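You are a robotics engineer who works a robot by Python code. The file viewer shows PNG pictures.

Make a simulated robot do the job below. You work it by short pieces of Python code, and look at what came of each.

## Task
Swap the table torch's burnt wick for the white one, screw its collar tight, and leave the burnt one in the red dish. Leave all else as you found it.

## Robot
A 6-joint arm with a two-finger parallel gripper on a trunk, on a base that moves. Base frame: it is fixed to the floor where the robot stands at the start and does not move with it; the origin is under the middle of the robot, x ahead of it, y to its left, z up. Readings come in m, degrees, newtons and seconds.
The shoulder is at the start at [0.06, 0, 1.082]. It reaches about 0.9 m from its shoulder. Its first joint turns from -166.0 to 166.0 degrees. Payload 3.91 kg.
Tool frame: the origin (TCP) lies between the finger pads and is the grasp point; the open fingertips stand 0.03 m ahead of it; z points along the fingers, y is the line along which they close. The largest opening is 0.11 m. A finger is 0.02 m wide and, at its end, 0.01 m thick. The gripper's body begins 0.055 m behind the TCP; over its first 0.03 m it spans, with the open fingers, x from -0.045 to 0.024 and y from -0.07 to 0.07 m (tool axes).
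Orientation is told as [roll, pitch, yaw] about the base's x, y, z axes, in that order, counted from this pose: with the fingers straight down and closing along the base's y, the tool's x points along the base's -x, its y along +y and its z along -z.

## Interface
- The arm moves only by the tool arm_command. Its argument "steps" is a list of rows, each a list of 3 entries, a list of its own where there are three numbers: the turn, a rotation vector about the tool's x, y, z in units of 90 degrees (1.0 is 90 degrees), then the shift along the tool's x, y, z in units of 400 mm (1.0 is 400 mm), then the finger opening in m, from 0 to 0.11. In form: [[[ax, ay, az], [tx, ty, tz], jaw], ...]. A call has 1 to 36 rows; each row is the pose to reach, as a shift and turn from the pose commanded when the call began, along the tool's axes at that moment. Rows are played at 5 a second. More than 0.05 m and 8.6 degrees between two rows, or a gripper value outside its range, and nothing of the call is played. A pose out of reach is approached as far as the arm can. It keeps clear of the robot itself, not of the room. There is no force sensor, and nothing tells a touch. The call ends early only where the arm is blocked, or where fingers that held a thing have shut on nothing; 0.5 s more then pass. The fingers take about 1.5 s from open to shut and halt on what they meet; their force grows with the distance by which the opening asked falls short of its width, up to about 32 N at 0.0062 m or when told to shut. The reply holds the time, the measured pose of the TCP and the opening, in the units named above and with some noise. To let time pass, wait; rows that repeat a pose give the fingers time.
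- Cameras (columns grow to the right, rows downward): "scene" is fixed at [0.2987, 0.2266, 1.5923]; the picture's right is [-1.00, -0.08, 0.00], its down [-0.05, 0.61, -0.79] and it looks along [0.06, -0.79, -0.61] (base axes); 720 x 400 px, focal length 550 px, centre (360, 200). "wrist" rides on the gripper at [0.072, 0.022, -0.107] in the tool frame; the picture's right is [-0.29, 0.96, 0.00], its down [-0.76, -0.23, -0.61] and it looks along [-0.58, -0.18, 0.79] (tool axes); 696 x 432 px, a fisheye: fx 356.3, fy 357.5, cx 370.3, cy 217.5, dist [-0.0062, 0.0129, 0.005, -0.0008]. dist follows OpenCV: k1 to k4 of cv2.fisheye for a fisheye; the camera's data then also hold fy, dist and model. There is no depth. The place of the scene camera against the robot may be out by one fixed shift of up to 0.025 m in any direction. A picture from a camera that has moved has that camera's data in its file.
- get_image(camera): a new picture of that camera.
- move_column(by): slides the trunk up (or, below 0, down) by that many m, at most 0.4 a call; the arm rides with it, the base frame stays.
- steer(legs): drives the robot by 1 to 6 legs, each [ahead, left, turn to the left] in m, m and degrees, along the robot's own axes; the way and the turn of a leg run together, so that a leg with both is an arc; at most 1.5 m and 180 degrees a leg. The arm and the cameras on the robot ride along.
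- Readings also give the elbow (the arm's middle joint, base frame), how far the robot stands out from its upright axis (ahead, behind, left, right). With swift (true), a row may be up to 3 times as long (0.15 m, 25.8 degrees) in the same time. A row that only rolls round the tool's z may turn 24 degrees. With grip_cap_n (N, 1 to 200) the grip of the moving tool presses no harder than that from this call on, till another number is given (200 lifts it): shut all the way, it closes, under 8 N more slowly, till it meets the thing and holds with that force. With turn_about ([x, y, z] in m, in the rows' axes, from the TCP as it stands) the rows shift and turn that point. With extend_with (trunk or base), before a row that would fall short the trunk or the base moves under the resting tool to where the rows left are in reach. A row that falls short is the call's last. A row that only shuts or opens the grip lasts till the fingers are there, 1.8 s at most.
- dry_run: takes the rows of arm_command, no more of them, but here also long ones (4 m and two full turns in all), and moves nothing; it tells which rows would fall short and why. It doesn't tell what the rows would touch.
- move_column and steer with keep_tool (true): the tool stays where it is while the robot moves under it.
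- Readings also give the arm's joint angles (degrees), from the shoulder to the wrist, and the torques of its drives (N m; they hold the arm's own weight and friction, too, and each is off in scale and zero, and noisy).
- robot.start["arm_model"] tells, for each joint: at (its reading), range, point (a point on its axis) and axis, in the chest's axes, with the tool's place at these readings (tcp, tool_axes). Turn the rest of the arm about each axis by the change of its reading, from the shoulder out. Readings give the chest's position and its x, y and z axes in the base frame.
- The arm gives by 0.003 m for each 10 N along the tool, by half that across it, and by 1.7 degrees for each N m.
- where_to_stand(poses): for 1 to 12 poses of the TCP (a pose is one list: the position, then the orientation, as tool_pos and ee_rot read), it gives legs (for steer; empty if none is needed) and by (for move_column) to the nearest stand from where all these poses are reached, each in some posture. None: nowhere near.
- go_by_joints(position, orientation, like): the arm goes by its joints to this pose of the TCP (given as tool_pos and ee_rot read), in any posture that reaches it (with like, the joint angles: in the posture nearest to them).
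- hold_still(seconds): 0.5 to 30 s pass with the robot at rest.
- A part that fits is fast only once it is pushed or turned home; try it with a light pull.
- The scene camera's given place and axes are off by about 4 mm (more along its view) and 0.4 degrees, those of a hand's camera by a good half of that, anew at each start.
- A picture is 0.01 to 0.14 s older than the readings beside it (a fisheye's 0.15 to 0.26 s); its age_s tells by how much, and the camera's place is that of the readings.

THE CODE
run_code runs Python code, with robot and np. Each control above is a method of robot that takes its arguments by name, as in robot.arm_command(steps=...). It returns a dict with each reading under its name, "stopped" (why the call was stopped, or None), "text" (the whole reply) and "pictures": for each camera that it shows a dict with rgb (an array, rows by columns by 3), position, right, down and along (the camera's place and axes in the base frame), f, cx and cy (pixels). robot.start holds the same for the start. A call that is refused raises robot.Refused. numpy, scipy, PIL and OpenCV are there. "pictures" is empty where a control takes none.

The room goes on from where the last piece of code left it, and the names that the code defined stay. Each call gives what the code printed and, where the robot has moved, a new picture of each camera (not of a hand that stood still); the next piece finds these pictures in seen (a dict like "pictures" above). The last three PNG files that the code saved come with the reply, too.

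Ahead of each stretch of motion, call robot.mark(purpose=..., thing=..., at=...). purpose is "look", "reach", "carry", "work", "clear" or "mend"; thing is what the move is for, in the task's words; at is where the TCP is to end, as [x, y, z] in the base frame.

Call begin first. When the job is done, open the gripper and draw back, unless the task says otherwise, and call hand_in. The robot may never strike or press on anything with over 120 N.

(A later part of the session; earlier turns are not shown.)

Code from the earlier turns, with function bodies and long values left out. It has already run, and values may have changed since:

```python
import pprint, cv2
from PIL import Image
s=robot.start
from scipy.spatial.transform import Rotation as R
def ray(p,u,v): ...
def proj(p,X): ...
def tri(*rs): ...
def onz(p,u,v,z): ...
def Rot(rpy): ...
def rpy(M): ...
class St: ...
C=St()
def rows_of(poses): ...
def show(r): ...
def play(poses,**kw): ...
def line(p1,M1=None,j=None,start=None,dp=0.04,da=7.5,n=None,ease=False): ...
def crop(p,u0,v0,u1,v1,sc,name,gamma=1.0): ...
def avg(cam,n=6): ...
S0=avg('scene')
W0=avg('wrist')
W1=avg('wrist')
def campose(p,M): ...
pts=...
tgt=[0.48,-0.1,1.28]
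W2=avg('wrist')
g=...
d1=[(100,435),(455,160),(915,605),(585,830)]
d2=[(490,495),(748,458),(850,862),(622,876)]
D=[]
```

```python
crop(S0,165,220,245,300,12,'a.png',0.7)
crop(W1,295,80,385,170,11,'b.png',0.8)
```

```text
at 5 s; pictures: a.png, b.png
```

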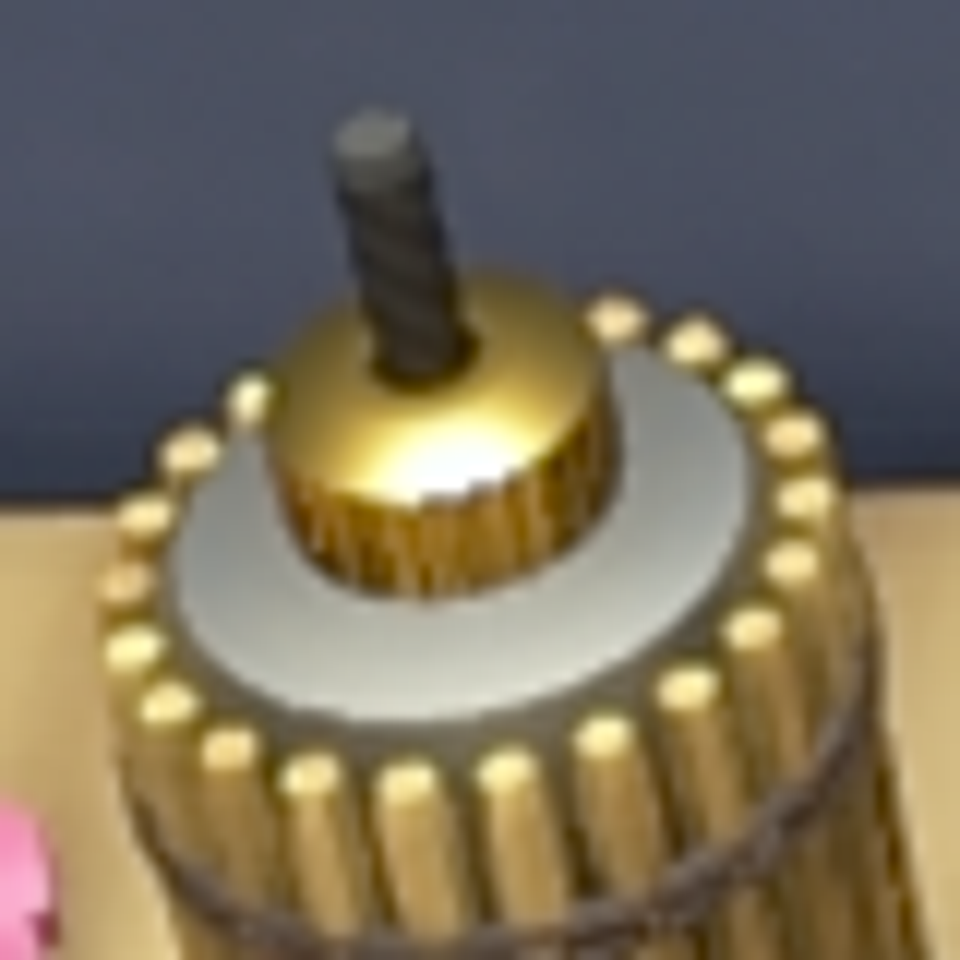

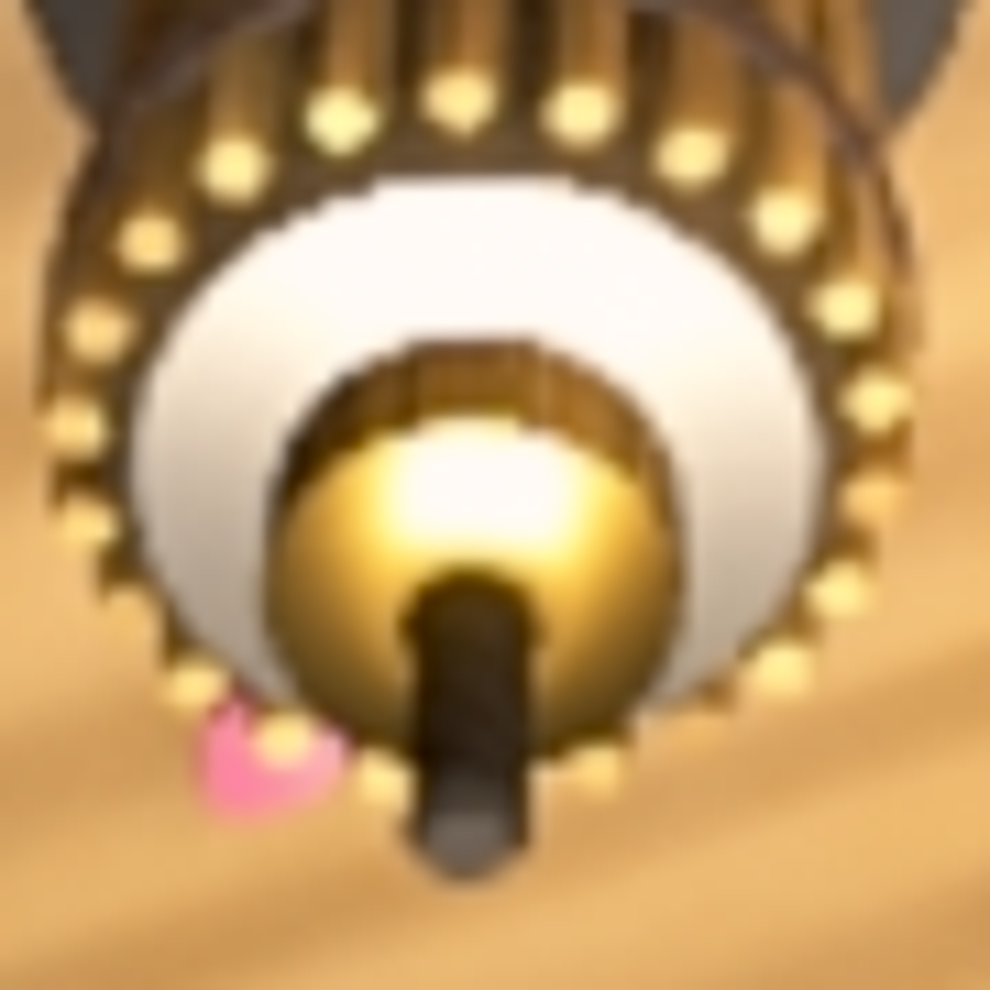

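```python
from scipy.optimize import least_squares
def cp(u0,v0,sc,L): return [(u0+a/sc,v0+b/sc) for a,b in L]
obs=[] # (view, circle, pts)
obs+=[('S0','bam',cp(165,220,12,[(250,400),(190,453),(143,515),(127,582),(134,648),(169,705),(229,750),(312,774),(408,780),(507,769),(603,737),(688,689),(753,629),(791,563),(805,497),(793,436),(756,382),(694,343),(616,319)]))]
obs+=[('S0','can',cp(165,220,12,[(175,570),(230,670),(400,722),(600,675),(720,570),(750,470),(700,385)]))]
obs+=[('S0','cb',cp(165,220,12,[(310,565),(360,592),(430,603),(520,580),(590,528)]))]
obs+=[('S0','ct',cp(165,220,12,[(270,430),(310,482),(400,505),(500,482),(570,430),(595,365),(545,290),(320,310)]))]
obs+=[('S0','hole',cp(165,220,12,[(372,362),(420,390),(478,350)]))]
obs+=[('S0','top',cp(165,220,12,[(372,137)]))]
obs+=[('W1','bam',cp(295,80,11,[(460,100),(580,113),(690,155),(783,222),(845,308),(877,402),(873,495),(838,595),(778,668),(592,770),(380,780),(282,740),(195,685),(85,520),(77,428),(97,330),(150,243),(235,168),(341,121)]))]
obs+=[('W1','can',cp(295,80,11,[(470,172),(250,240),(135,450),(200,635),(820,460),(720,245),(740,640)]))]
obs+=[('W1','cb',cp(295,80,11,[(475,337),(350,372),(610,378)]))]
obs+=[('W1','ct',cp(295,80,11,[(475,415),(350,450),(610,455),(268,580),(685,580),(330,720),(620,720)]))]
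obs+=[('W1','hole',cp(295,80,11,[(402,625),(470,567),(542,625)]))]
obs+=[('W1','top',cp(295,80,11,[(466,846)]))]
obs+=[('W2','bam',cp(60,0,5,[(213,103),(257,124),(302,132),(346,127),(386,106),(422,73),(448,31)]))]
obs+=[('W2','top',cp(60,0,5,[(118,61)]))]
V=dict(S0=S0,W1=W1,W2=W2,W0=W0)
names=['bam','can','cb','ct','hole','top']
ang=np.linspace(0,2*np.pi,721)
def circ(x,y,r,z): return np.c_[x+r*np.cos(ang),y+r*np.sin(ang),np.full_like(ang,z)]
def cdist(P,uv):
    i=np.argmin(((P[:-1]-uv)**2).sum(1)); t=P[i+1]-P[i-1 if i>0 else -2]; t/=np.linalg.norm(t); d=uv-P[i]
    return d[0]*t[1]-d[1]*t[0]
def res(x):
    out=[]; Sx=dict(S0);Sx['position']=S0['position']+x[2:5]
    for v,c,L in obs:
        p=Sx if v=='S0' else V[v]; k=names.index(c); r_,z_=x[5+2*k:7+2*k]
        if c=='top': out+=list(proj(p,[x[0],x[1],z_])[0]-L[0])
        else:
            P=proj(p,circ(x[0],x[1],r_,z_)); out+=[cdist(P,np.array(uv)) for uv in L]
    out+=list(0.3*(proj(Sx,[0.4192,-0.5186,0.852])[0]-[317.5,259.3]))
    out+=list(x[2:5]/0.03)+[x[15]]
    return np.array(out)
x0=np.array([0.5555,-0.3236,-0.01,0,-0.01, .042,1.02,.036,1.02,.021,1.025,.021,1.04,.007,1.048,0,1.08])
f=least_squares(res,x0,x_scale=0.001,diff_step=None);print(f.x[:5],dict(zip(names,f.x[5:].reshape(-1,2).round(4).tolist())),np.std(f.fun))
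```

```text
[ 0.5551 -0.3237 -0.0205  0.0224  0.0002] {'bam': [0.0414, 1.0158], 'can': [0.035, 1.0184], 'cb': [0.0199, 1.0244], 'ct': [0.0204, 1.0414], 'hole': [0.0066, 1.0464], 'top': [0.0, 1.0813]} 0.26083460015396415
at 5 s; pictures: none, as the robot has not moved
```

```python
for w,tp,e,cmd,ec in ((W0,[0.1334,-0.2898,1.2476],[0,0,0],[0.1334,-0.2898,1.2476],[0,0,0]),(W1,[0.4468,-0.2691,1.2696],[0.2,-9.9,-0.3],[0.45,-0.27,1.27],[0,-10,0]),(W2,[0.4773,-0.0971,1.279],[0.1,-13.9,48],[0.48,-0.1,1.28],[0,-14,48])):
    M=Rot(e);print('meas',M.T@(w['position']-tp),M.T@w['right'],M.T@w['along'])
    M=Rot(ec);print('cmd ',M.T@(w['position']-cmd),M.T@w['right'],M.T@w['along'])
print(C.last['text'])
print(s['pictures']['wrist']['position'],W0['position'])
```

```text
meas [ 0.0737  0.0226 -0.1063] [-0.2902  0.957   0.001 ] [-0.5811 -0.1771  0.7943]
cmd  [ 0.0737  0.0226 -0.1063] [-0.2902  0.957   0.001 ] [-0.5811 -0.1771  0.7943]
meas [ 0.0721  0.0235 -0.1069] [-0.2882  0.9576  0.0005] [-0.5823 -0.1758  0.7937]
cmd  [ 0.075   0.0245 -0.1073] [-0.2931  0.9561 -0.0014] [-0.58   -0.1767  0.7952]
meas [ 0.0727  0.0233 -0.1064] [-0.2913  0.9566  0.0004] [-0.5819 -0.1774  0.7936]
cmd  [ 0.0724  0.027  -0.1056] [-0.2913  0.9566 -0.0008] [-0.5805 -0.176   0.7949]
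t: 4.6
tool_pos: [0.4773, -0.0971, 1.279]
ee_rot: [0.1, -13.9, 48.0]
gripper_width: 0.11
joint angles: [19.3, 16.1, 0.0, 62.4, 13.0, 96.0, -65.3]
joint torques: [0.33, -11.58, -0.18, -7.63, 0.33, 0.07, 0.12]
elbow: [0.1291, -0.0254, 1.4391]
joints allow a turn about the tool's z of: [230.0, -100.0]
trunk travel left (down, up): [-0.522, 0.068]
robot x, y, heading: [0.0024, 0.0008, -0.1]
stands out: [0.537, 0.296, 0.296, 0.296]
chest position: [-0.0008, -0.0006, 1.0821]
chest axes: [[1.0, 0.0, -0.0005], [0.0, 1.0, -0.0001], [0.0005, 0.0001, 1.0]]
[ 0.0597 -0.2672  1.3539] [ 0.0597 -0.2672  1.3539]
at 5 s; pictures: none, as the robot has not moved
```

```python
am=s['arm_model']
def fk(q,chest=None):
    p=np.array(am['tcp']);M=np.array(am['tool_axes']).T
    for i in range(6,-1,-1):
        a=np.array(am['axis'][i]); 
        if not a.any(): continue
        Q=R.from_rotvec(a/np.linalg.norm(a)*np.radians(q[i]-am['at'][i])).as_matrix();o=np.array(am['point'][i])
        p=o+Q@(p-o);M=Q@M
    return p+(np.array(chest) if chest is not None else 0),M
camT=np.array([0.0724,0.0224,-0.1068])
CA=np.array([[-0.2902,0.957,0.0],np.cross([-0.5815,-0.1765,0.794],[-0.2902,0.957,0.0]),[-0.5815,-0.1765,0.794]]).T
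CA=R.from_matrix(CA).as_matrix()
def tcp_from_cam(w):
    M=R.from_matrix(np.array([w['right'],w['down'],w['along']]).T@CA.T).as_matrix()
    return w['position']-M@camT,M
LOG={}
def snap(name,gain=0.6,scene=True):
    w=avg('wrist',4); r=C.last
    pc,Mc=tcp_from_cam(w); pf,Mf=fk(r['joint angles'],r['chest position'])
    pm=np.array(r['tool_pos']);Mm=Rot(r['ee_rot'])
    p=(pc+pm)/2;M=R.from_matrix([Mc,Mm]).mean().as_matrix()
    print('cmd',C.p,rpy(C.R).round(2),'| cam',pc,rpy(Mc).round(2),'| fk',pf,rpy(Mf).round(2))
    C.p=C.p+gain*(p-C.p); C.R=R.from_rotvec(gain*0.7*R.from_matrix(M@C.R.T).as_rotvec()).as_matrix()@C.R
    w['tcp']=p;w['M']=M;w['r']=r;V[name]=w
    if scene: V['S'+name]=avg('scene',4)
    return w
W2=snap('W2',0.8)
T=np.array([0.5551,-0.3237])
def yawpath(p1,e1,j,n,e0=None,p0=None):
    e0=rpy(C.R) if e0 is None else np.array(e0,float); p0=C.p if p0 is None else np.array(p0,float)
    return [(p0+(np.array(p1)-p0)*k/n,Rot(e0+(np.array(e1)-e0)*k/n),j) for k in range(1,n+1)]
P=yawpath([T[0],T[1],1.16],[0,0,-65],0.064,14)
print(robot.dry_run(steps=rows_of(P))['text'])
robot.mark(purpose="reach",thing="torch's collar",at=[T[0],T[1],1.058])
r=play(P); W3=snap('W3')
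crop(W3,0,0,696,432,2,'a.png',0.8)
```

```text
cmd [ 0.48 -0.1   1.28] [ -0. -14.  48.] | cam [ 0.4766 -0.0967  1.2786] [  0.09 -13.94  47.93] | fk [ 0.4766 -0.0983  1.2789] [  0.17 -13.97  47.97]
every row is in reach
{'t': 7.9, 'stopped': None, 'tool_pos': [0.5567, -0.326, 1.1591], 'ee_rot': [0.1, 0.1, -65.0], 'gripper_width': 0.0638, 'joint angles': [33.3, 49.6, 0.0, 31.3, 0.1, 99.1, 31.7], 'joint torques': [-0.06, -21.24, -0.19, -7.22, -0.01, 0.02, 0.04]}
cmd [ 0.5551 -0.3237  1.16  ] [  0.   0. -65.] | cam [ 0.5572 -0.3269  1.159 ] [  0.06   0.09 -64.93] | fk [ 0.5568 -0.3272  1.1594] [  0.08   0.06 -64.98]
at 8 s; pictures: scene, wrist, a.png
```

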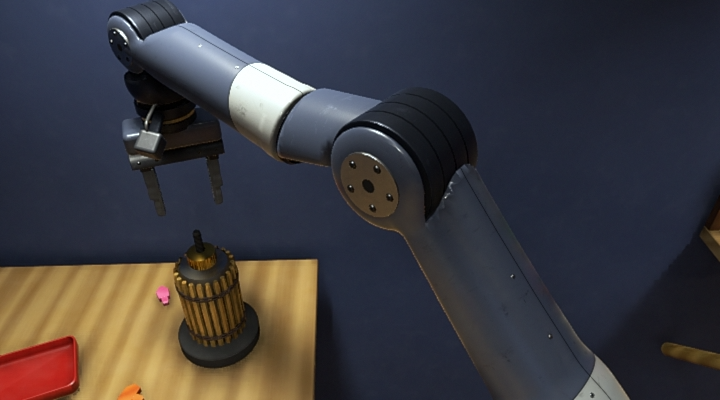

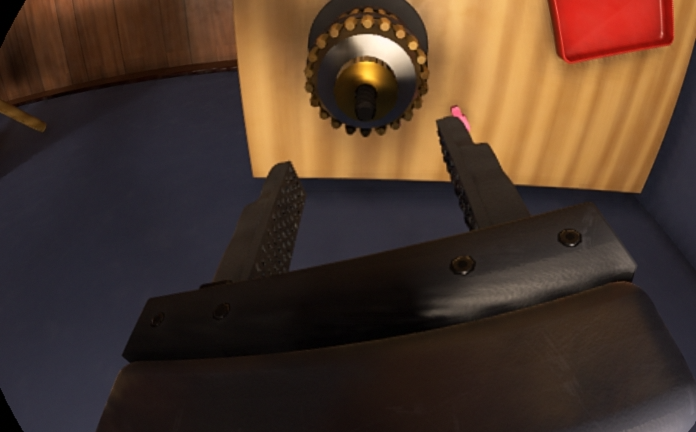

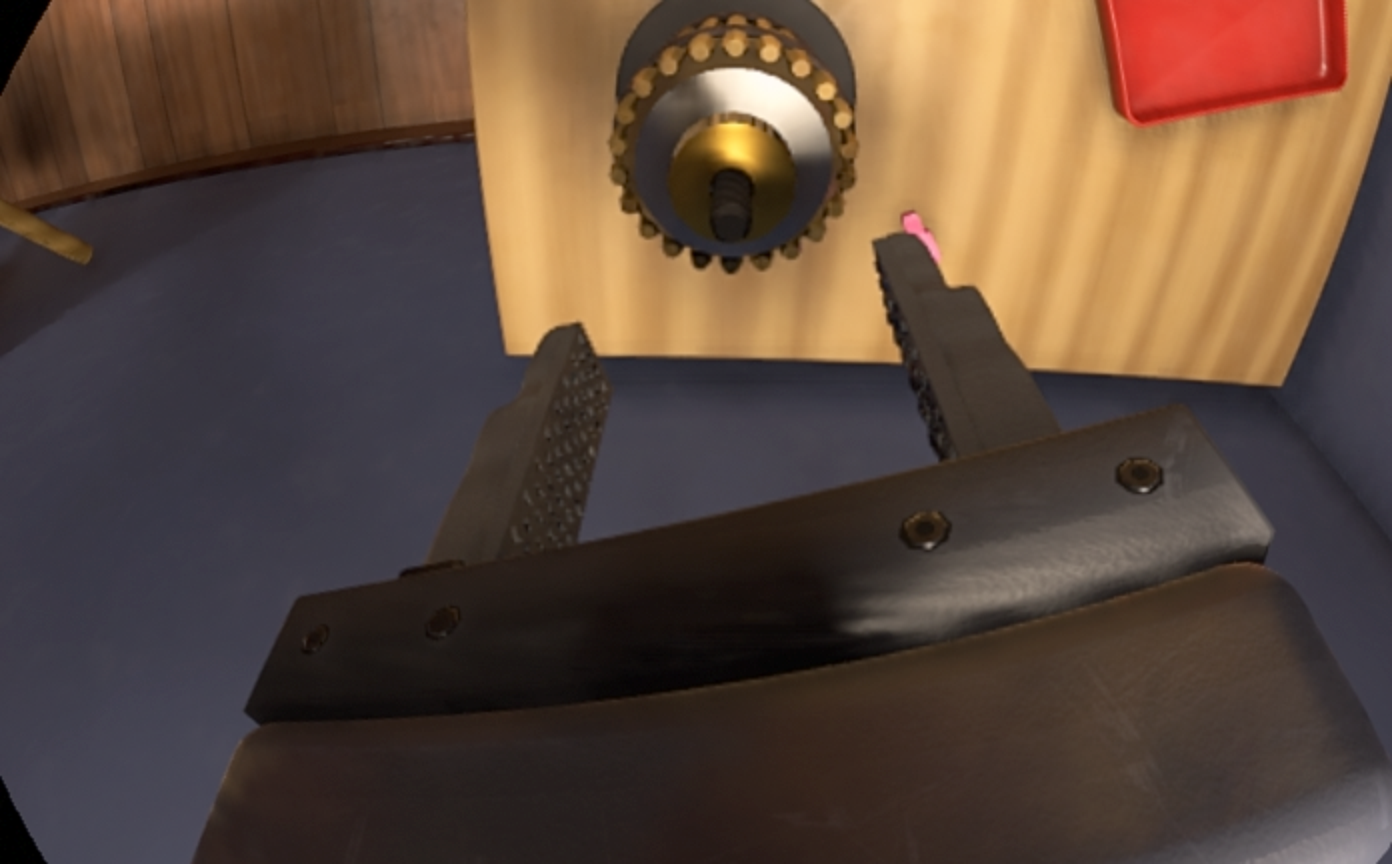

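```python
P=yawpath([T[0],T[1],1.085],[0,0,-195],0.064,16,e0=[0,0,-65])
print(robot.dry_run(steps=rows_of(P))['text'])
r=play(P); W4=snap('W4'); print(r['text'])
def overlay(p,circles,u0,v0,u1,v1,sc,name,gamma=0.7,pts=None):
    im=(255*(p['rgb'][v0:v1,u0:u1]/255.)**gamma).astype(np.uint8)
    im=cv2.resize(im,None,fx=sc,fy=sc,interpolation=cv2.INTER_CUBIC)
    for c in circles:
        Q=(proj(p,c[::12])-[u0,v0])*sc
        for q in Q: cv2.circle(im,(int(round(q[0])),int(round(q[1]))),1,(0,255,255),-1)
    if pts is not None:
        for q in (proj(p,pts)-[u0,v0])*sc: cv2.drawMarker(im,(int(round(q[0])),int(round(q[1]))),(255,0,255),cv2.MARKER_CROSS,12,1)
    Image.fromarray(im).save(name)
G=dict(zip(names,f.x[5:].reshape(-1,2).tolist()));G['top'][0]=0.005
cs=[circ(*T,*G[k]) for k in names]
def tips(w,j): return np.array([w['tcp']+w['M']@np.array([a,b*j/2,0.03]) for a in (-0.01,0.01) for b in (-1,1)])
overlay(W3,cs,295,5,440,145,7,'a.png')
overlay(W4,cs,260,40,480,240,5,'b.png',pts=tips(W4,0.064))
```

```text
every row is in reach
{'t': 11.5, 'stopped': None, 'tool_pos': [0.5561, -0.3252, 1.0853], 'ee_rot': [-0.1, 0.0, 164.8], 'gripper_width': 0.0638, 'joint angles': [33.2, 49.8, 0.0, 43.5, 0.0, 86.8, 162.0], 'joint torques': [0.12, -20.47, -0.19, -7.25, -0.02, 0.0, 0.06]}
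cmd [ 0.5551 -0.3237  1.085 ] [  0.   0. 165.] | cam [ 0.5557 -0.3227  1.0855] [  0.04  -0.04 164.84] | fk [ 0.5576 -0.3247  1.0855] [ -0.03  -0.11 164.8 ]
t: 11.5
tool_pos: [0.5561, -0.3252, 1.0853]
ee_rot: [-0.1, 0.0, 164.8]
gripper_width: 0.0638
joint angles: [33.2, 49.8, 0.0, 43.5, 0.0, 86.8, 162.0]
joint torques: [0.12, -20.47, -0.19, -7.25, -0.02, 0.0, 0.06]
elbow: [0.2764, -0.1401, 1.3423]
joints allow a turn about the tool's z of: [10.0, -330.0]
trunk travel left (down, up): [-0.522, 0.068]
robot x, y, heading: [0.0024, 0.0008, -0.1]
stands out: [0.647, 0.296, 0.296, 0.389]
chest position: [0.0019, -0.0004, 1.0819]
chest axes: [[1.0, 0.0, -0.0009], [0.0, 1.0, 0.0004], [0.0009, -0.0004, 1.0]]
at 11 s; pictures: scene, wrist, a.png, b.png
```

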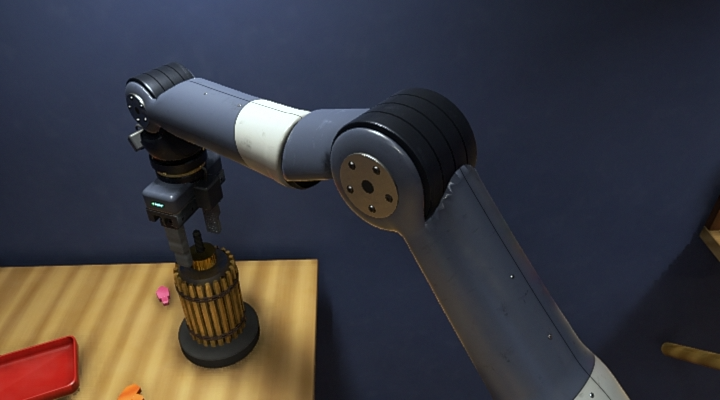

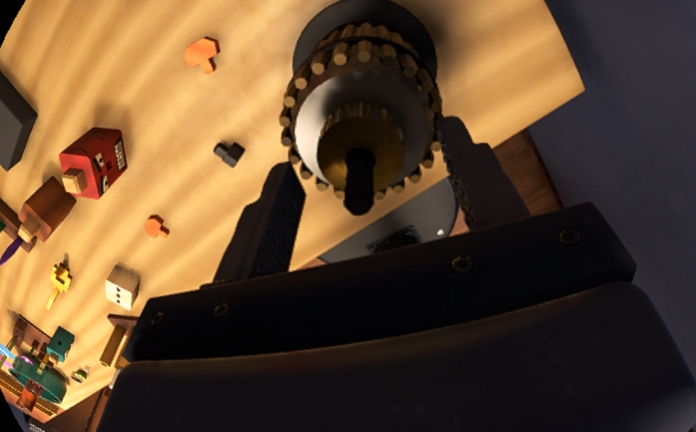

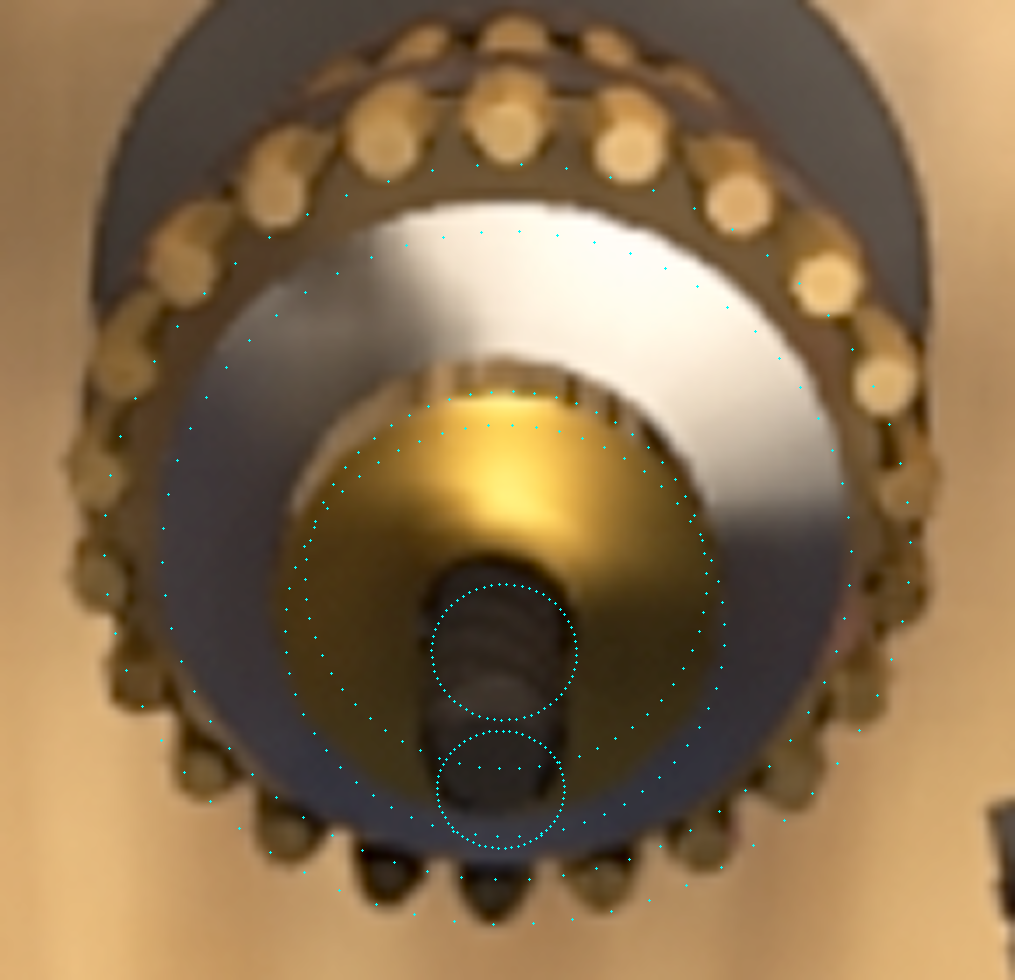

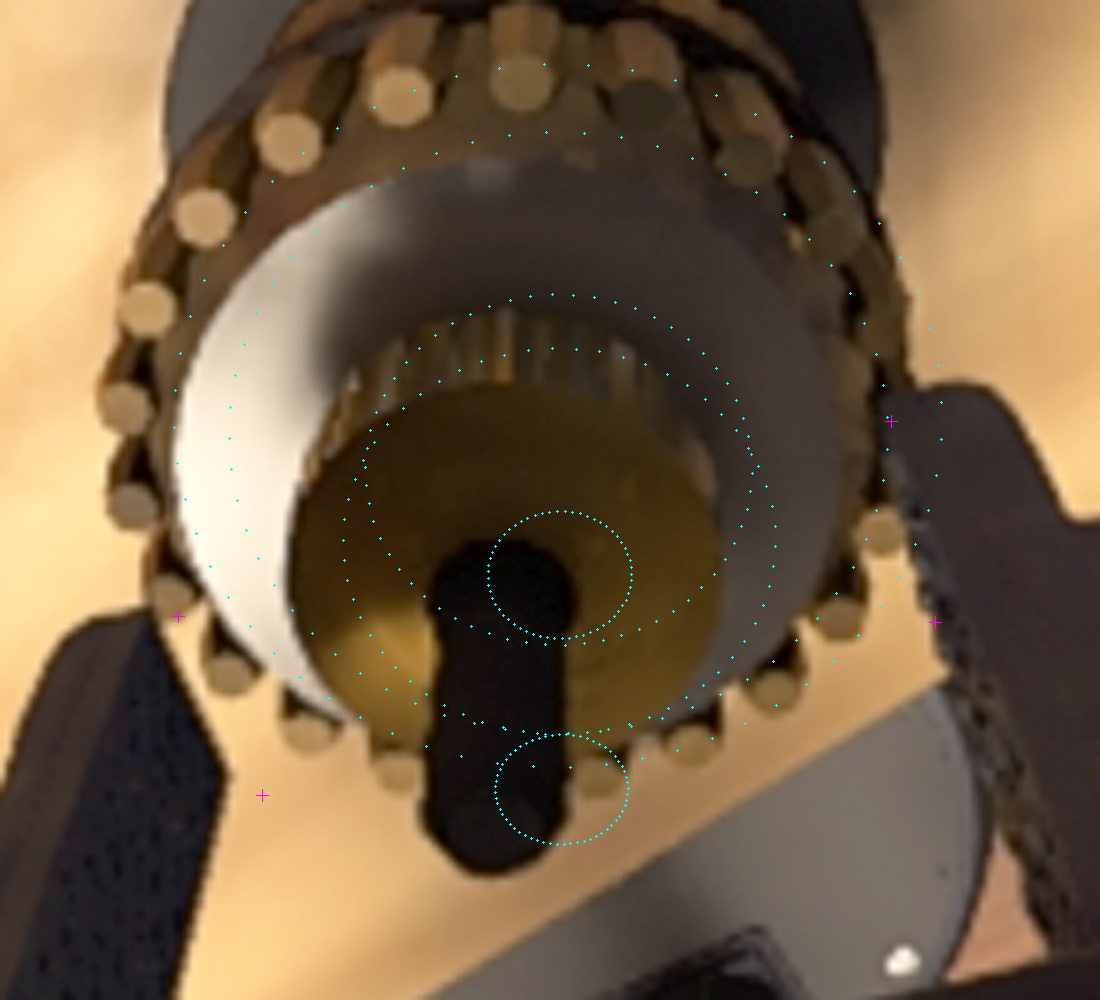

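```python
obs+=[('W3','bam',cp(295,5,7,[(510,130),(629,151),(739,203),(827,285),(884,382),(905,488),(893,592),(850,697),(784,778),(700,838),(602,880),(494,893),(388,877),(290,832),(203,768),(138,680),(101,580),(98,475),(123,367),(186,272),(276,196),(385,148)]))]
obs+=[('W3','can',cp(295,5,7,[(505,200),(700,255),(815,400),(848,520),(160,540),(300,265),(495,862)]))]
obs+=[('W3','cb',cp(295,5,7,[(505,357),(610,385),(400,385)]))]
obs+=[('W3','ct',cp(295,5,7,[(505,393),(340,465),(275,600),(722,590),(350,755),(640,762)]))]
obs+=[('W3','hole',cp(295,5,7,[(422,615),(500,553),(576,615)]))]
obs+=[('W3','top',cp(295,5,7,[(494,757)]))]
obs+=[('W4','bam',cp(260,40,5,[(522,84),(400,96),(289,143),(204,217),(148,308),(125,408),(133,503),(172,591),(231,668),(311,728),(400,767),(598,772),(692,740),(774,688),(838,615),(880,530),(645,105),(748,157),(834,234)]))]
obs+=[('W4','can',cp(260,40,5,[(490,160),(330,207),(215,330),(175,470),(225,620),(320,710),(845,470),(780,640)]))]
obs+=[('W4','cb',cp(260,40,5,[(510,307),(410,335),(610,335)]))]
obs+=[('W4','ct',cp(260,40,5,[(510,382),(360,435),(290,570),(330,690),(722,570),(670,700),(660,440)]))]
obs+=[('W4','hole',cp(260,40,5,[(427,600),(500,537),(577,600)]))]
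obs+=[('W4','top',cp(260,40,5,[(493,822)]))]
feat={'corner':dict(W0=(297,233),W1=(189,38.5),W3=(253,177),W4=(584.5,89.5),S0=(317.5,259.3)),
      'far':dict(W2=(85.6,165.2),W3=(641,193)),
      'or1':dict(W1=(434,102),W2=(229,48),W4=(202,50.5)),
      'or2':dict(W1=(559.5,10),W2=(397.5,46),W4=(153,227))}
F0={'corner':[0.419,-0.5186,0.85],'far':[1.0,-0.45,0.85],'or1':[0.664,-0.2,0.855],'or2':[0.542,0.029,0.855]}
tipobs=[(0.0638,1,-1,(260+152/5,40+607/5)),(0.0638,-1,-1,(260+228/5,40+775/5)),(0.0638,1,1,(260+880/5,40+395/5)),(0.11,1,-1,(246.5,175)),(0.11,-1,-1,(263.5,207)),(0.11,1,1,(488.5,108))]
for w,tp,e in ((W0,[0.1334,-0.2898,1.2476],[0,0,0]),(W1,[0.4468,-0.2691,1.2696],[0.2,-9.9,-0.3])):
    pc,Mc=tcp_from_cam(w);w['tcp']=(pc+tp)/2;w['M']=R.from_matrix([Mc,Rot(e)]).mean().as_matrix()
def wcam(p,M,he,base=None):
    q=dict(W0 if base is None else base);q['position']=p+M@(camT+he[:3]);A=M@R.from_rotvec(he[3:]).as_matrix()@CA
    q['right'],q['down'],q['along']=A.T;return q
def scam(x,base=None):
    q=dict(S0 if base is None else base);Q=R.from_rotvec(x[3:]).as_matrix();q['position']=S0['position']+x[:3]
    for k in ('right','down','along'): q[k]=Q@S0[k]
    return q
vs=['W0','W1','W2','W3','W4']
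def unpack(x):
    return dict(T=x[:2],G=x[2:14].reshape(6,2),he=x[14:20],sc=x[20:26],tip=x[26:29],F=x[29:41].reshape(4,3),dv=x[41:].reshape(-1,6))
def res2(x):
    u=unpack(x);out=[];cam={'S0':scam(u['sc'])}
    for v,d in zip(vs,u['dv']):
        cam[v]=wcam(V[v]['tcp']+d[:3],R.from_rotvec(d[3:]).as_matrix()@V[v]['M'],u['he']);out+=list(d[:3]/0.0006)+list(d[3:]/0.0012)
    for v,c,L in obs:
        r_,z_=u['G'][names.index(c)]
        if c=='top': out+=list((proj(cam[v],[*u['T'],z_])[0]-L[0])/1.0)
        else:
            P=proj(cam[v],circ(*u['T'],r_,z_)); out+=[cdist(P,np.array(uv))/0.5 for uv in L]
    for (k,d),X in zip(feat.items(),u['F']):
        for v,uv in d.items(): out+=list((proj(cam[v],X)[0]-uv)/1.0)
    c0=wcam(np.zeros(3),np.eye(3),u['he'])
    for j,a,b,uv in tipobs: out+=list((proj(c0,[a*u['tip'][0],b*(j/2+u['tip'][1]),u['tip'][2]])[0]-uv)/1.0)
    out+=list((u['tip']-[0.01,0,0.03])/[0.001,0.001,0.001])
    out+=list(u['he'][:3]/0.0025)+list(u['he'][3:]/0.004)+list(u['sc'][:3]/0.015)+list(u['sc'][3:]/0.007)+[u['G'][5,0]*100]
    return np.array(out)
x0=np.r_[T,f.x[5:],np.zeros(6),f.x[2:5],0,0,0,0.01,0,0.03,np.ravel(list(F0.values())),np.zeros(30)]
f2=least_squares(res2,x0,x_scale=0.001);U=unpack(f2.x);print(U,np.std(f2.fun))
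cov=np.linalg.inv(f2.jac.T@f2.jac);print(np.sqrt(np.diag(cov))[:29])
```

```text
{'T': array([ 0.5554, -0.3208]), 'G': array([[ 0.0408,  1.0211],
       [ 0.0345,  1.026 ],
       [ 0.0201,  1.0307],
       [ 0.02  ,  1.0482],
       [ 0.0067,  1.0526],
       [-0.    ,  1.0862]]), 'he': array([-0.0013,  0.0001, -0.0018, -0.0033, -0.0043, -0.0004]), 'sc': array([-0.0162,  0.015 ,  0.0029,  0.0041,  0.0048,  0.0037]), 'tip': array([0.0097, 0.0014, 0.0302]), 'F': array([[ 0.4225, -0.5159,  0.858 ],
       [ 1.1279, -0.4816,  0.7878],
       [ 0.6617, -0.1976,  0.8576],
       [ 0.5445,  0.0311,  0.8607]]), 'dv': array([[-0.0001,  0.    , -0.0001,  0.0001,  0.0002, -0.    ],
       [ 0.0004,  0.0009, -0.0003,  0.0012,  0.0002,  0.0004],
       [-0.0001, -0.0006,  0.0003, -0.0007, -0.0003, -0.0003],
       [-0.0002,  0.0001,  0.0004, -0.0004,  0.0002, -0.0003],
       [-0.0001, -0.0004, -0.0004,  0.0002,  0.0008,  0.0004]])} 0.7835945616630356
[0.0004 0.0004 0.0002 0.0012 0.0001 0.0012 0.0003 0.0014 0.0001 0.0012
 0.0001 0.0012 0.01   0.0012 0.0006 0.0004 0.0011 0.0014 0.002  0.0022
 0.0044 0.0038 0.0045 0.0047 0.0048 0.006  0.0002 0.0003 0.0009]
at 11 s; pictures: none, as the robot has not moved
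```

```python
T=U['T'].copy();HE=U['he'].copy();SC=U['sc'].copy();G=dict(zip(names,U['G'].tolist()));G['top'][0]=0.0055
def cal(w):
    q=wcam(w['tcp'],w['M'],HE,w);return q
r=play(yawpath([T[0],T[1],1.064],[0,0,-195],0.052,2,e0=[*rpy(C.R)[:2],-195.1]))
W5=snap('W5')
cs=[circ(*T,*G[k]) for k in names]
overlay(cal(W5),cs,260,60,480,260,5,'b.png',pts=tips(W5,0.052))
overlay(scam(SC,V['SW5']),cs,160,210,250,300,10,'a.png',pts=tips(W5,0.052))
```

```text
{'t': 12.4, 'stopped': None, 'tool_pos': [0.5569, -0.3218, 1.0649], 'ee_rot': [-0.1, -0.1, 164.8], 'gripper_width': 0.0518, 'joint angles': [32.9, 50.2, 0.0, 46.4, 0.0, 83.5, 162.3], 'joint torques': [-0.44, -20.59, -0.27, -7.24, 0.0, 0.0, 0.12]}
cmd [ 0.5554 -0.3208  1.064 ] [  0.   0. 165.] | cam [ 0.5549 -0.3192  1.0648] [ -0.07  -0.21 164.79] | fk [ 0.558  -0.3213  1.0645] [ -0.03  -0.11 164.8 ]
at 12 s; pictures: scene, wrist, b.png, a.png
```

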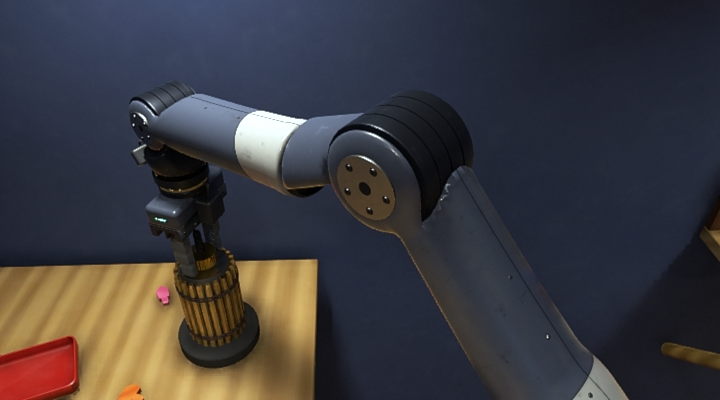

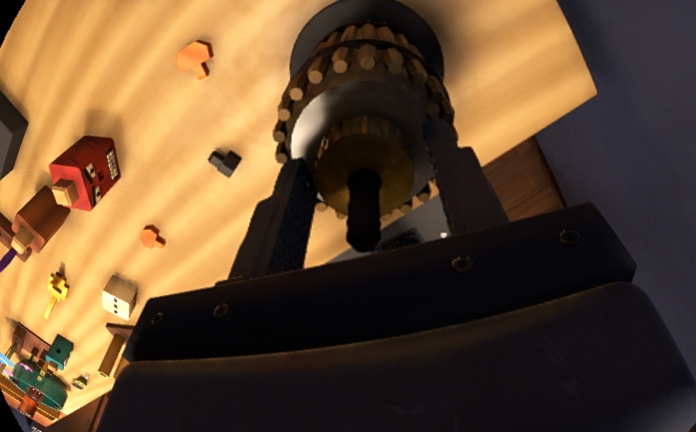

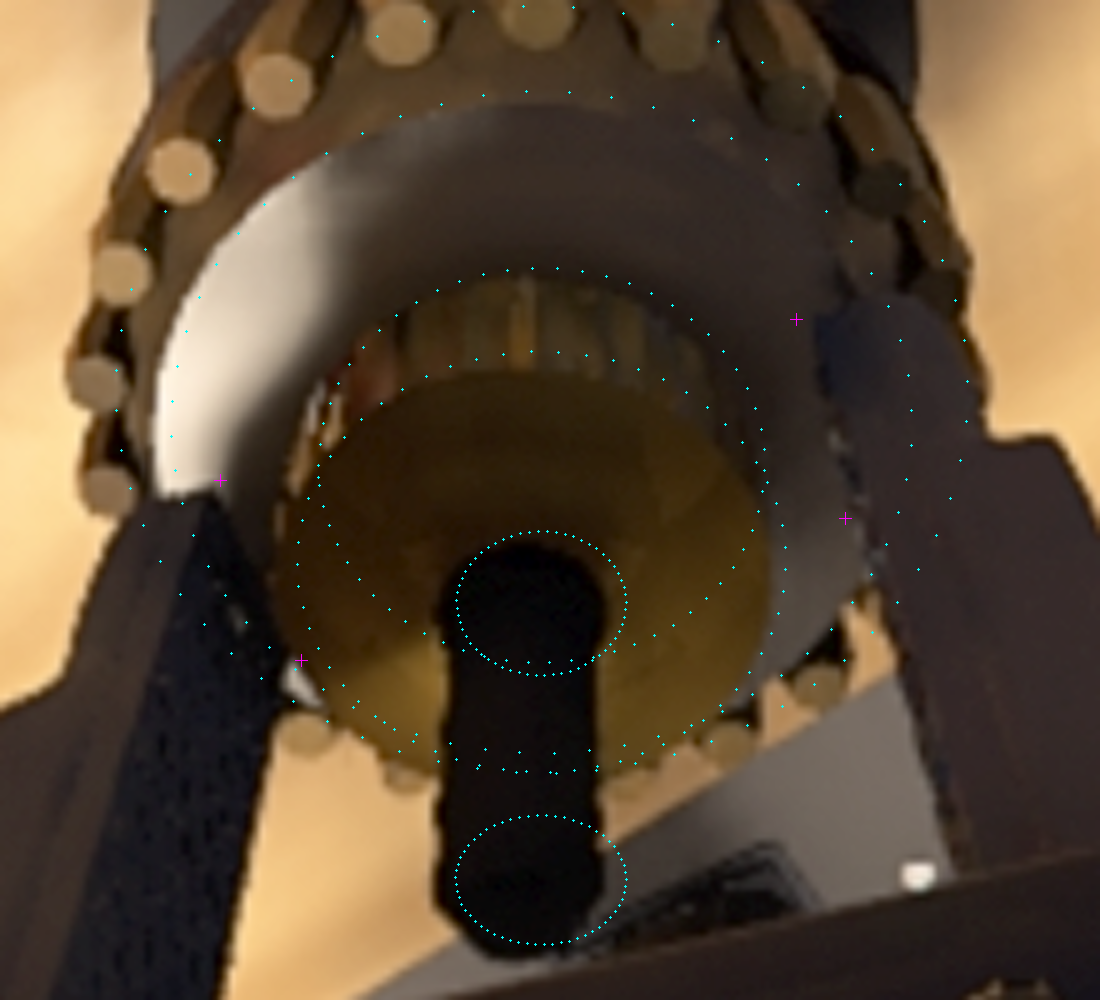

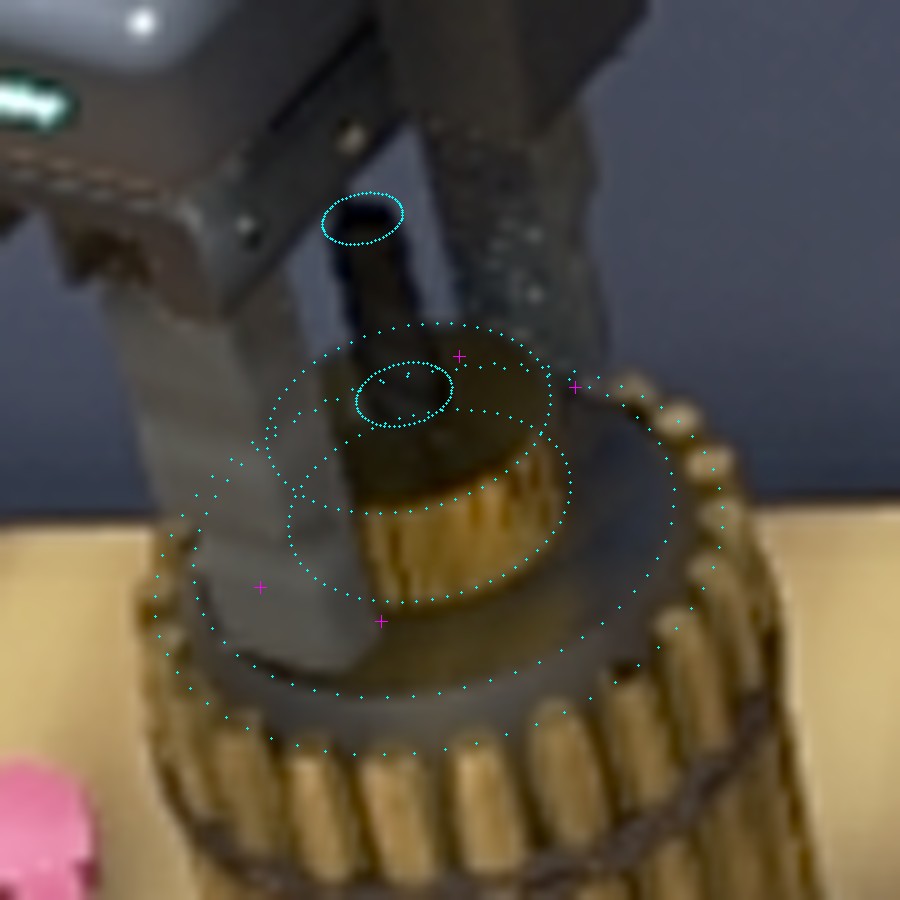

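```python
def fit_tool(ob,w,z0=None):
    # torch offset (base axes) relative to the TCP
    c=wcam(np.zeros(3),w['M'],HE)
    def rs(x):
        out=[]
        for k,L in ob:
            P=proj(c,circ(x[0],x[1],G[k][0],G[k][1]-x[2]));out+=[cdist(P,np.array(uv))/0.5 for uv in L]
        out.append((x[2]-w['tcp'][2])/0.0005)
        return np.array(out)
    g=least_squares(rs,[0,0,w['tcp'][2]],x_scale=0.001);print(g.x,np.std(g.fun));return g.x
ob5=[('bam',cp(260,60,5,[(538,16),(400,33),(278,87),(181,171),(121,272),(98,382),(108,488),(672,38),(795,97),(818,680),(725,738),(322,730)])),
('ct',cp(260,60,5,[(520,368),(275,570),(773,570),(345,430),(700,432),(370,748),(700,738)])),('hole',cp(260,60,5,[(438,612),(525,542),(609,612)])),('can',cp(260,60,5,[(155,430),(225,235),(530,103)]))]
o5=fit_tool(ob5,W5)
print(C.p)
```

```text
[-0.0002  0.0011  1.0633] 1.458394666663294
[ 0.5557 -0.3206  1.0645]
at 12 s; pictures: none, as the robot has not moved
```

```python
pg=C.p+[o5[0],o5[1],0]
robot.mark(purpose="work",thing="torch's collar",at=pg.tolist())
r=play([(pg,C.R,0.048),(pg,C.R,0.0)])
def spin(deg,step,pitch,j):
    n=int(np.ceil(abs(deg)/step-1e-9))
    ax=-C.R[:,2]
    return [(C.p+ax*pitch*deg/360*k/n,C.R@R.from_rotvec([0,0,-np.radians(deg*k/n)]).as_matrix(),j) for k in range(1,n+1)]
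Wg=snap('Wg',0)
r=play(spin(30,6,0.003,0.0))
W6=snap('W6',0)
def pair(a,b,box,sc,name,gamma=0.7):
    u0,v0,u1,v1=box
    im=np.hstack([x['rgb'][v0:v1,u0:u1] for x in (a,b)]);crop(im,0,0,im.shape[1],im.shape[0],sc,name,gamma)
pair(V['SW5'],V['SW6'],(160,210,270,375),6,'a.png')
pair(Wg,W6,(260,0,480,260),3,'b.png',0.6)
```

```text
{'t': 13.3, 'stopped': None, 'tool_pos': [0.5564, -0.3214, 1.065], 'ee_rot': [-0.1, -0.1, 164.9], 'gripper_width': 0.0401, 'joint angles': [32.9, 50.1, 0.0, 46.6, 0.0, 83.4, 162.2], 'joint torques': [-0.36, -20.79, -0.06, -7.48, 0.4, 0.52, 0.04]}
cmd [ 0.5555 -0.3195  1.0645] [ -0.03  -0.06 164.91] | cam [ 0.5543 -0.3187  1.0648] [ -0.05  -0.22 164.84] | fk [ 0.5576 -0.3212  1.0644] [ -0.03  -0.11 164.9 ]
{'t': 14.6, 'stopped': None, 'tool_pos': [0.5559, -0.3211, 1.0648], 'ee_rot': [0.0, 0.1, -164.8], 'gripper_width': 0.0401, 'joint angles': [32.9, 49.9, 0.0, 46.9, 0.1, 83.1, 131.9], 'joint torques': [-1.13, -21.3, -0.38, -7.18, 0.48, 0.39, 0.02]}
cmd [ 0.5555 -0.3195  1.0648] [  -0.06   -0.04 -165.09] | cam [ 0.5542 -0.319   1.0649] [  -0.02    0.08 -164.75] | fk [ 0.5575 -0.3207  1.0647] [  -0.      0.13 -164.81]
at 15 s; pictures: scene, wrist, a.png, b.png
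```

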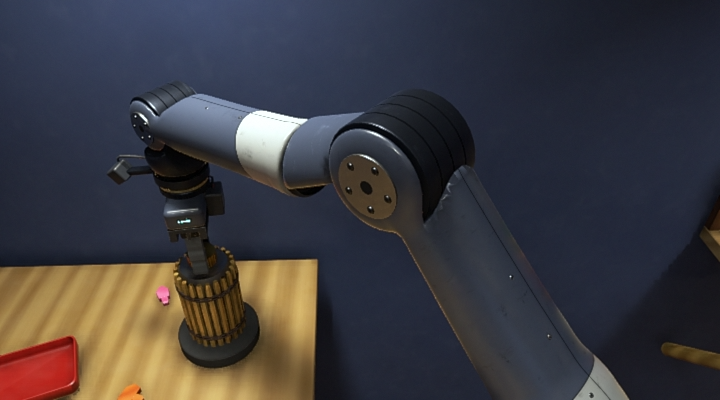

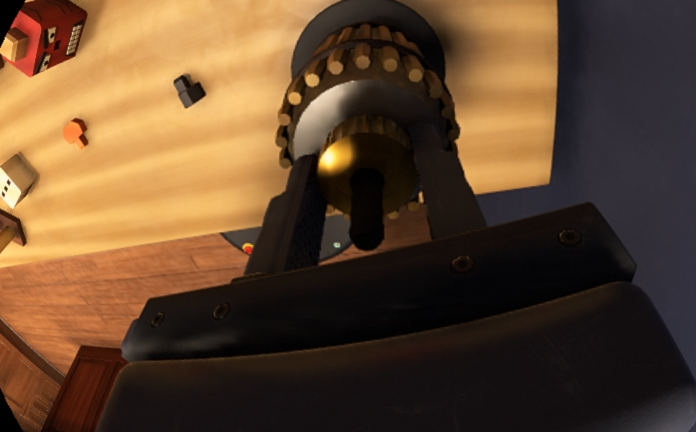

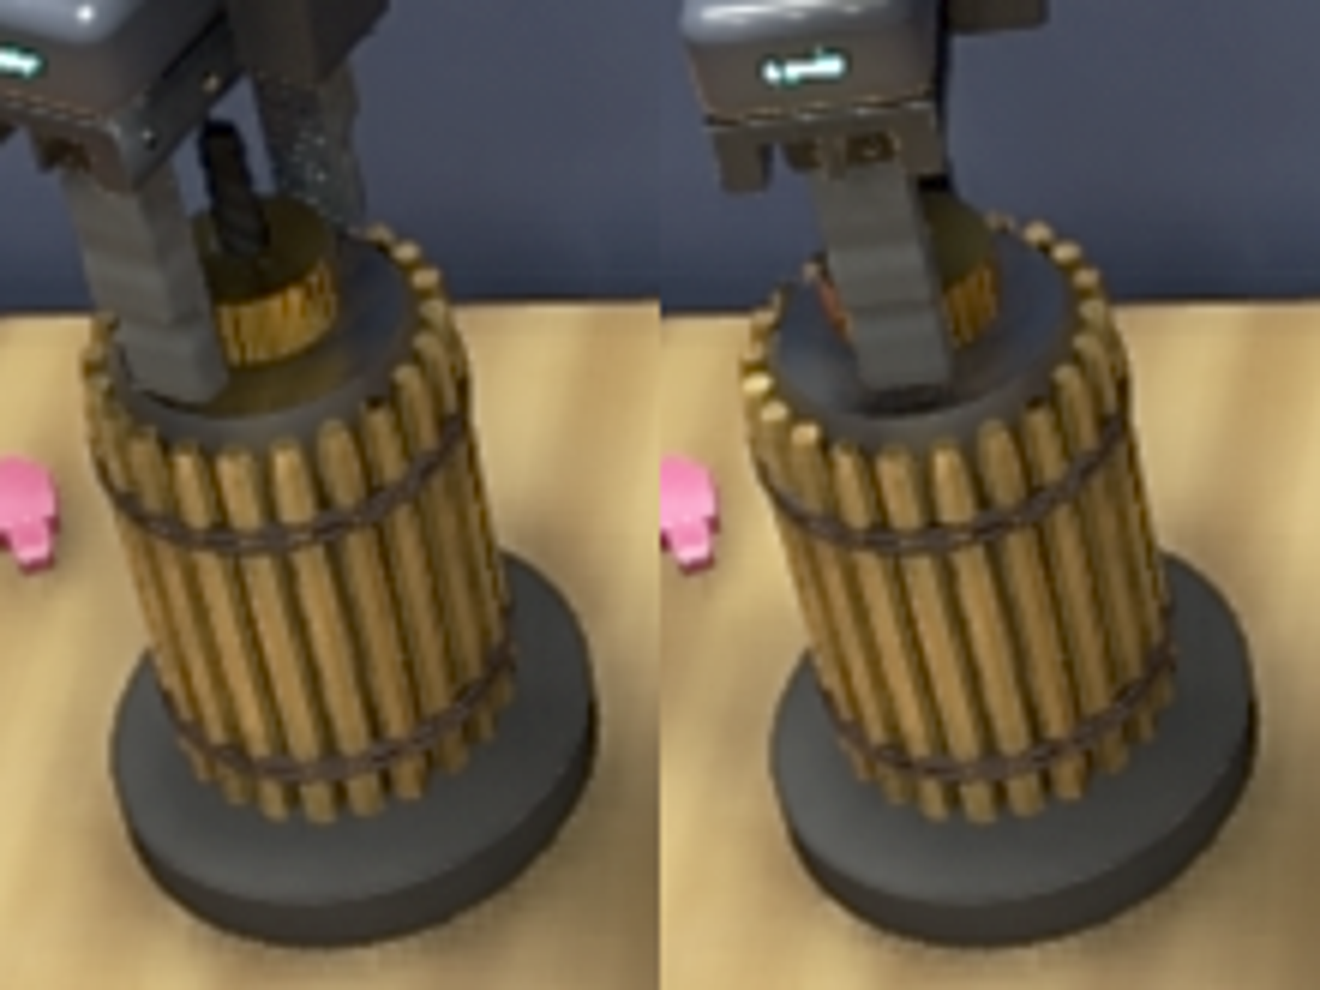

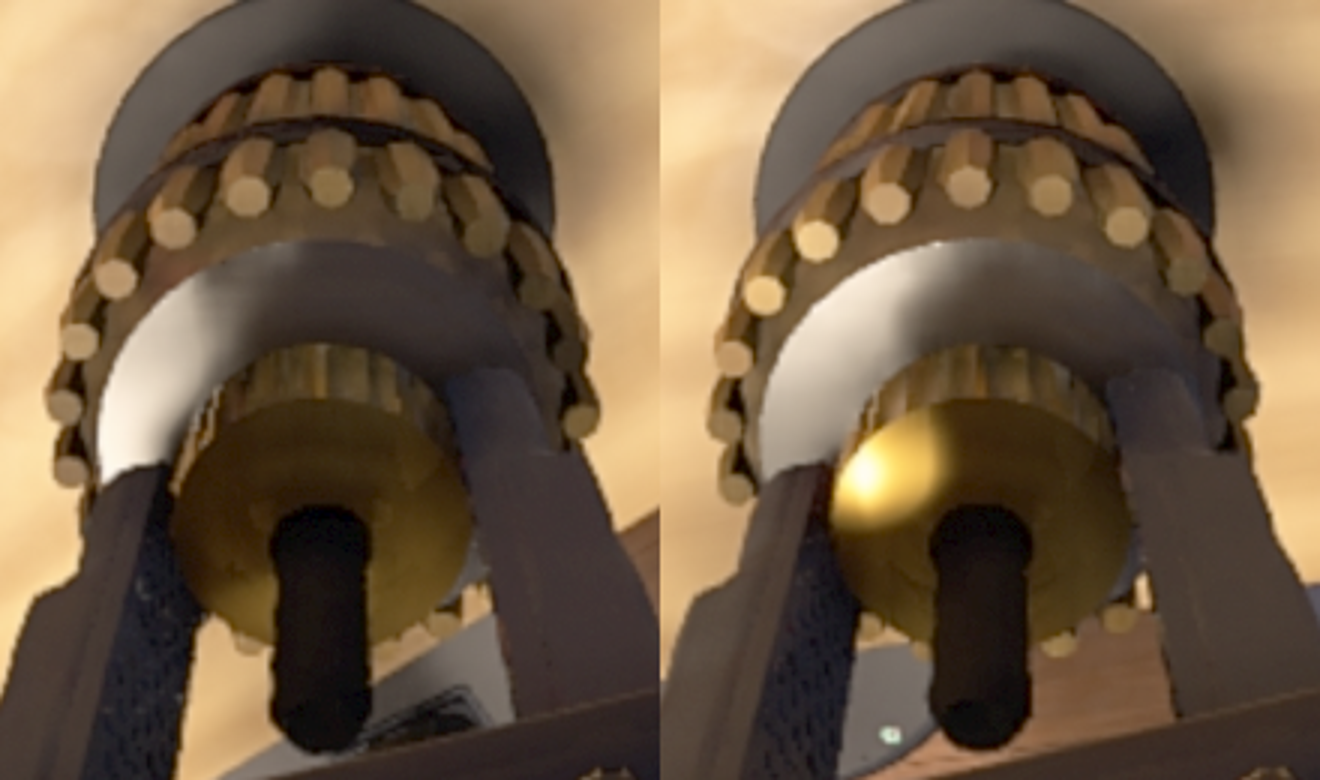

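```python
r=play(spin(297,20,0.0035,0.0))
W7=snap('W7',0); print(r['text'])
pair(V['SW5'],V['SW7'],(160,210,270,375),6,'a.png')
pair(Wg,W7,(260,0,480,260),3,'b.png',0.6)
```

```text
{'t': 18.0, 'stopped': None, 'tool_pos': [0.5568, -0.3212, 1.0666], 'ee_rot': [-0.1, 0.2, 132.3], 'gripper_width': 0.0401, 'joint angles': [32.9, 49.8, 0.0, 46.8, 0.1, 83.3, -165.3], 'joint torques': [-0.9, -22.9, -0.25, -7.93, 0.19, 0.09, 0.02]}
cmd [ 0.5555 -0.3195  1.0676] [  0.01  -0.07 131.91] | cam [ 0.5554 -0.3194  1.0661] [ -0.07   0.01 132.27] | fk [ 0.5575 -0.3206  1.0664] [ -0.12   0.06 132.39]
t: 18.0
tool_pos: [0.5568, -0.3212, 1.0666]
ee_rot: [-0.1, 0.2, 132.3]
gripper_width: 0.0401
joint angles: [32.9, 49.8, 0.0, 46.8, 0.1, 83.3, -165.3]
joint torques: [-0.9, -22.9, -0.25, -7.93, 0.19, 0.09, 0.02]
elbow: [0.2746, -0.1436, 1.3421]
joints allow a turn about the tool's z of: [330.0, 0.0]
trunk travel left (down, up): [-0.522, 0.068]
robot x, y, heading: [0.0024, 0.0008, -0.1]
stands out: [0.613, 0.296, 0.296, 0.414]
chest position: [0.0021, -0.0006, 1.0819]
chest axes: [[1.0, 0.0, -0.0011], [0.0, 1.0, 0.0006], [0.0011, -0.0006, 1.0]]
at 18 s; pictures: scene, wrist, a.png, b.png
```

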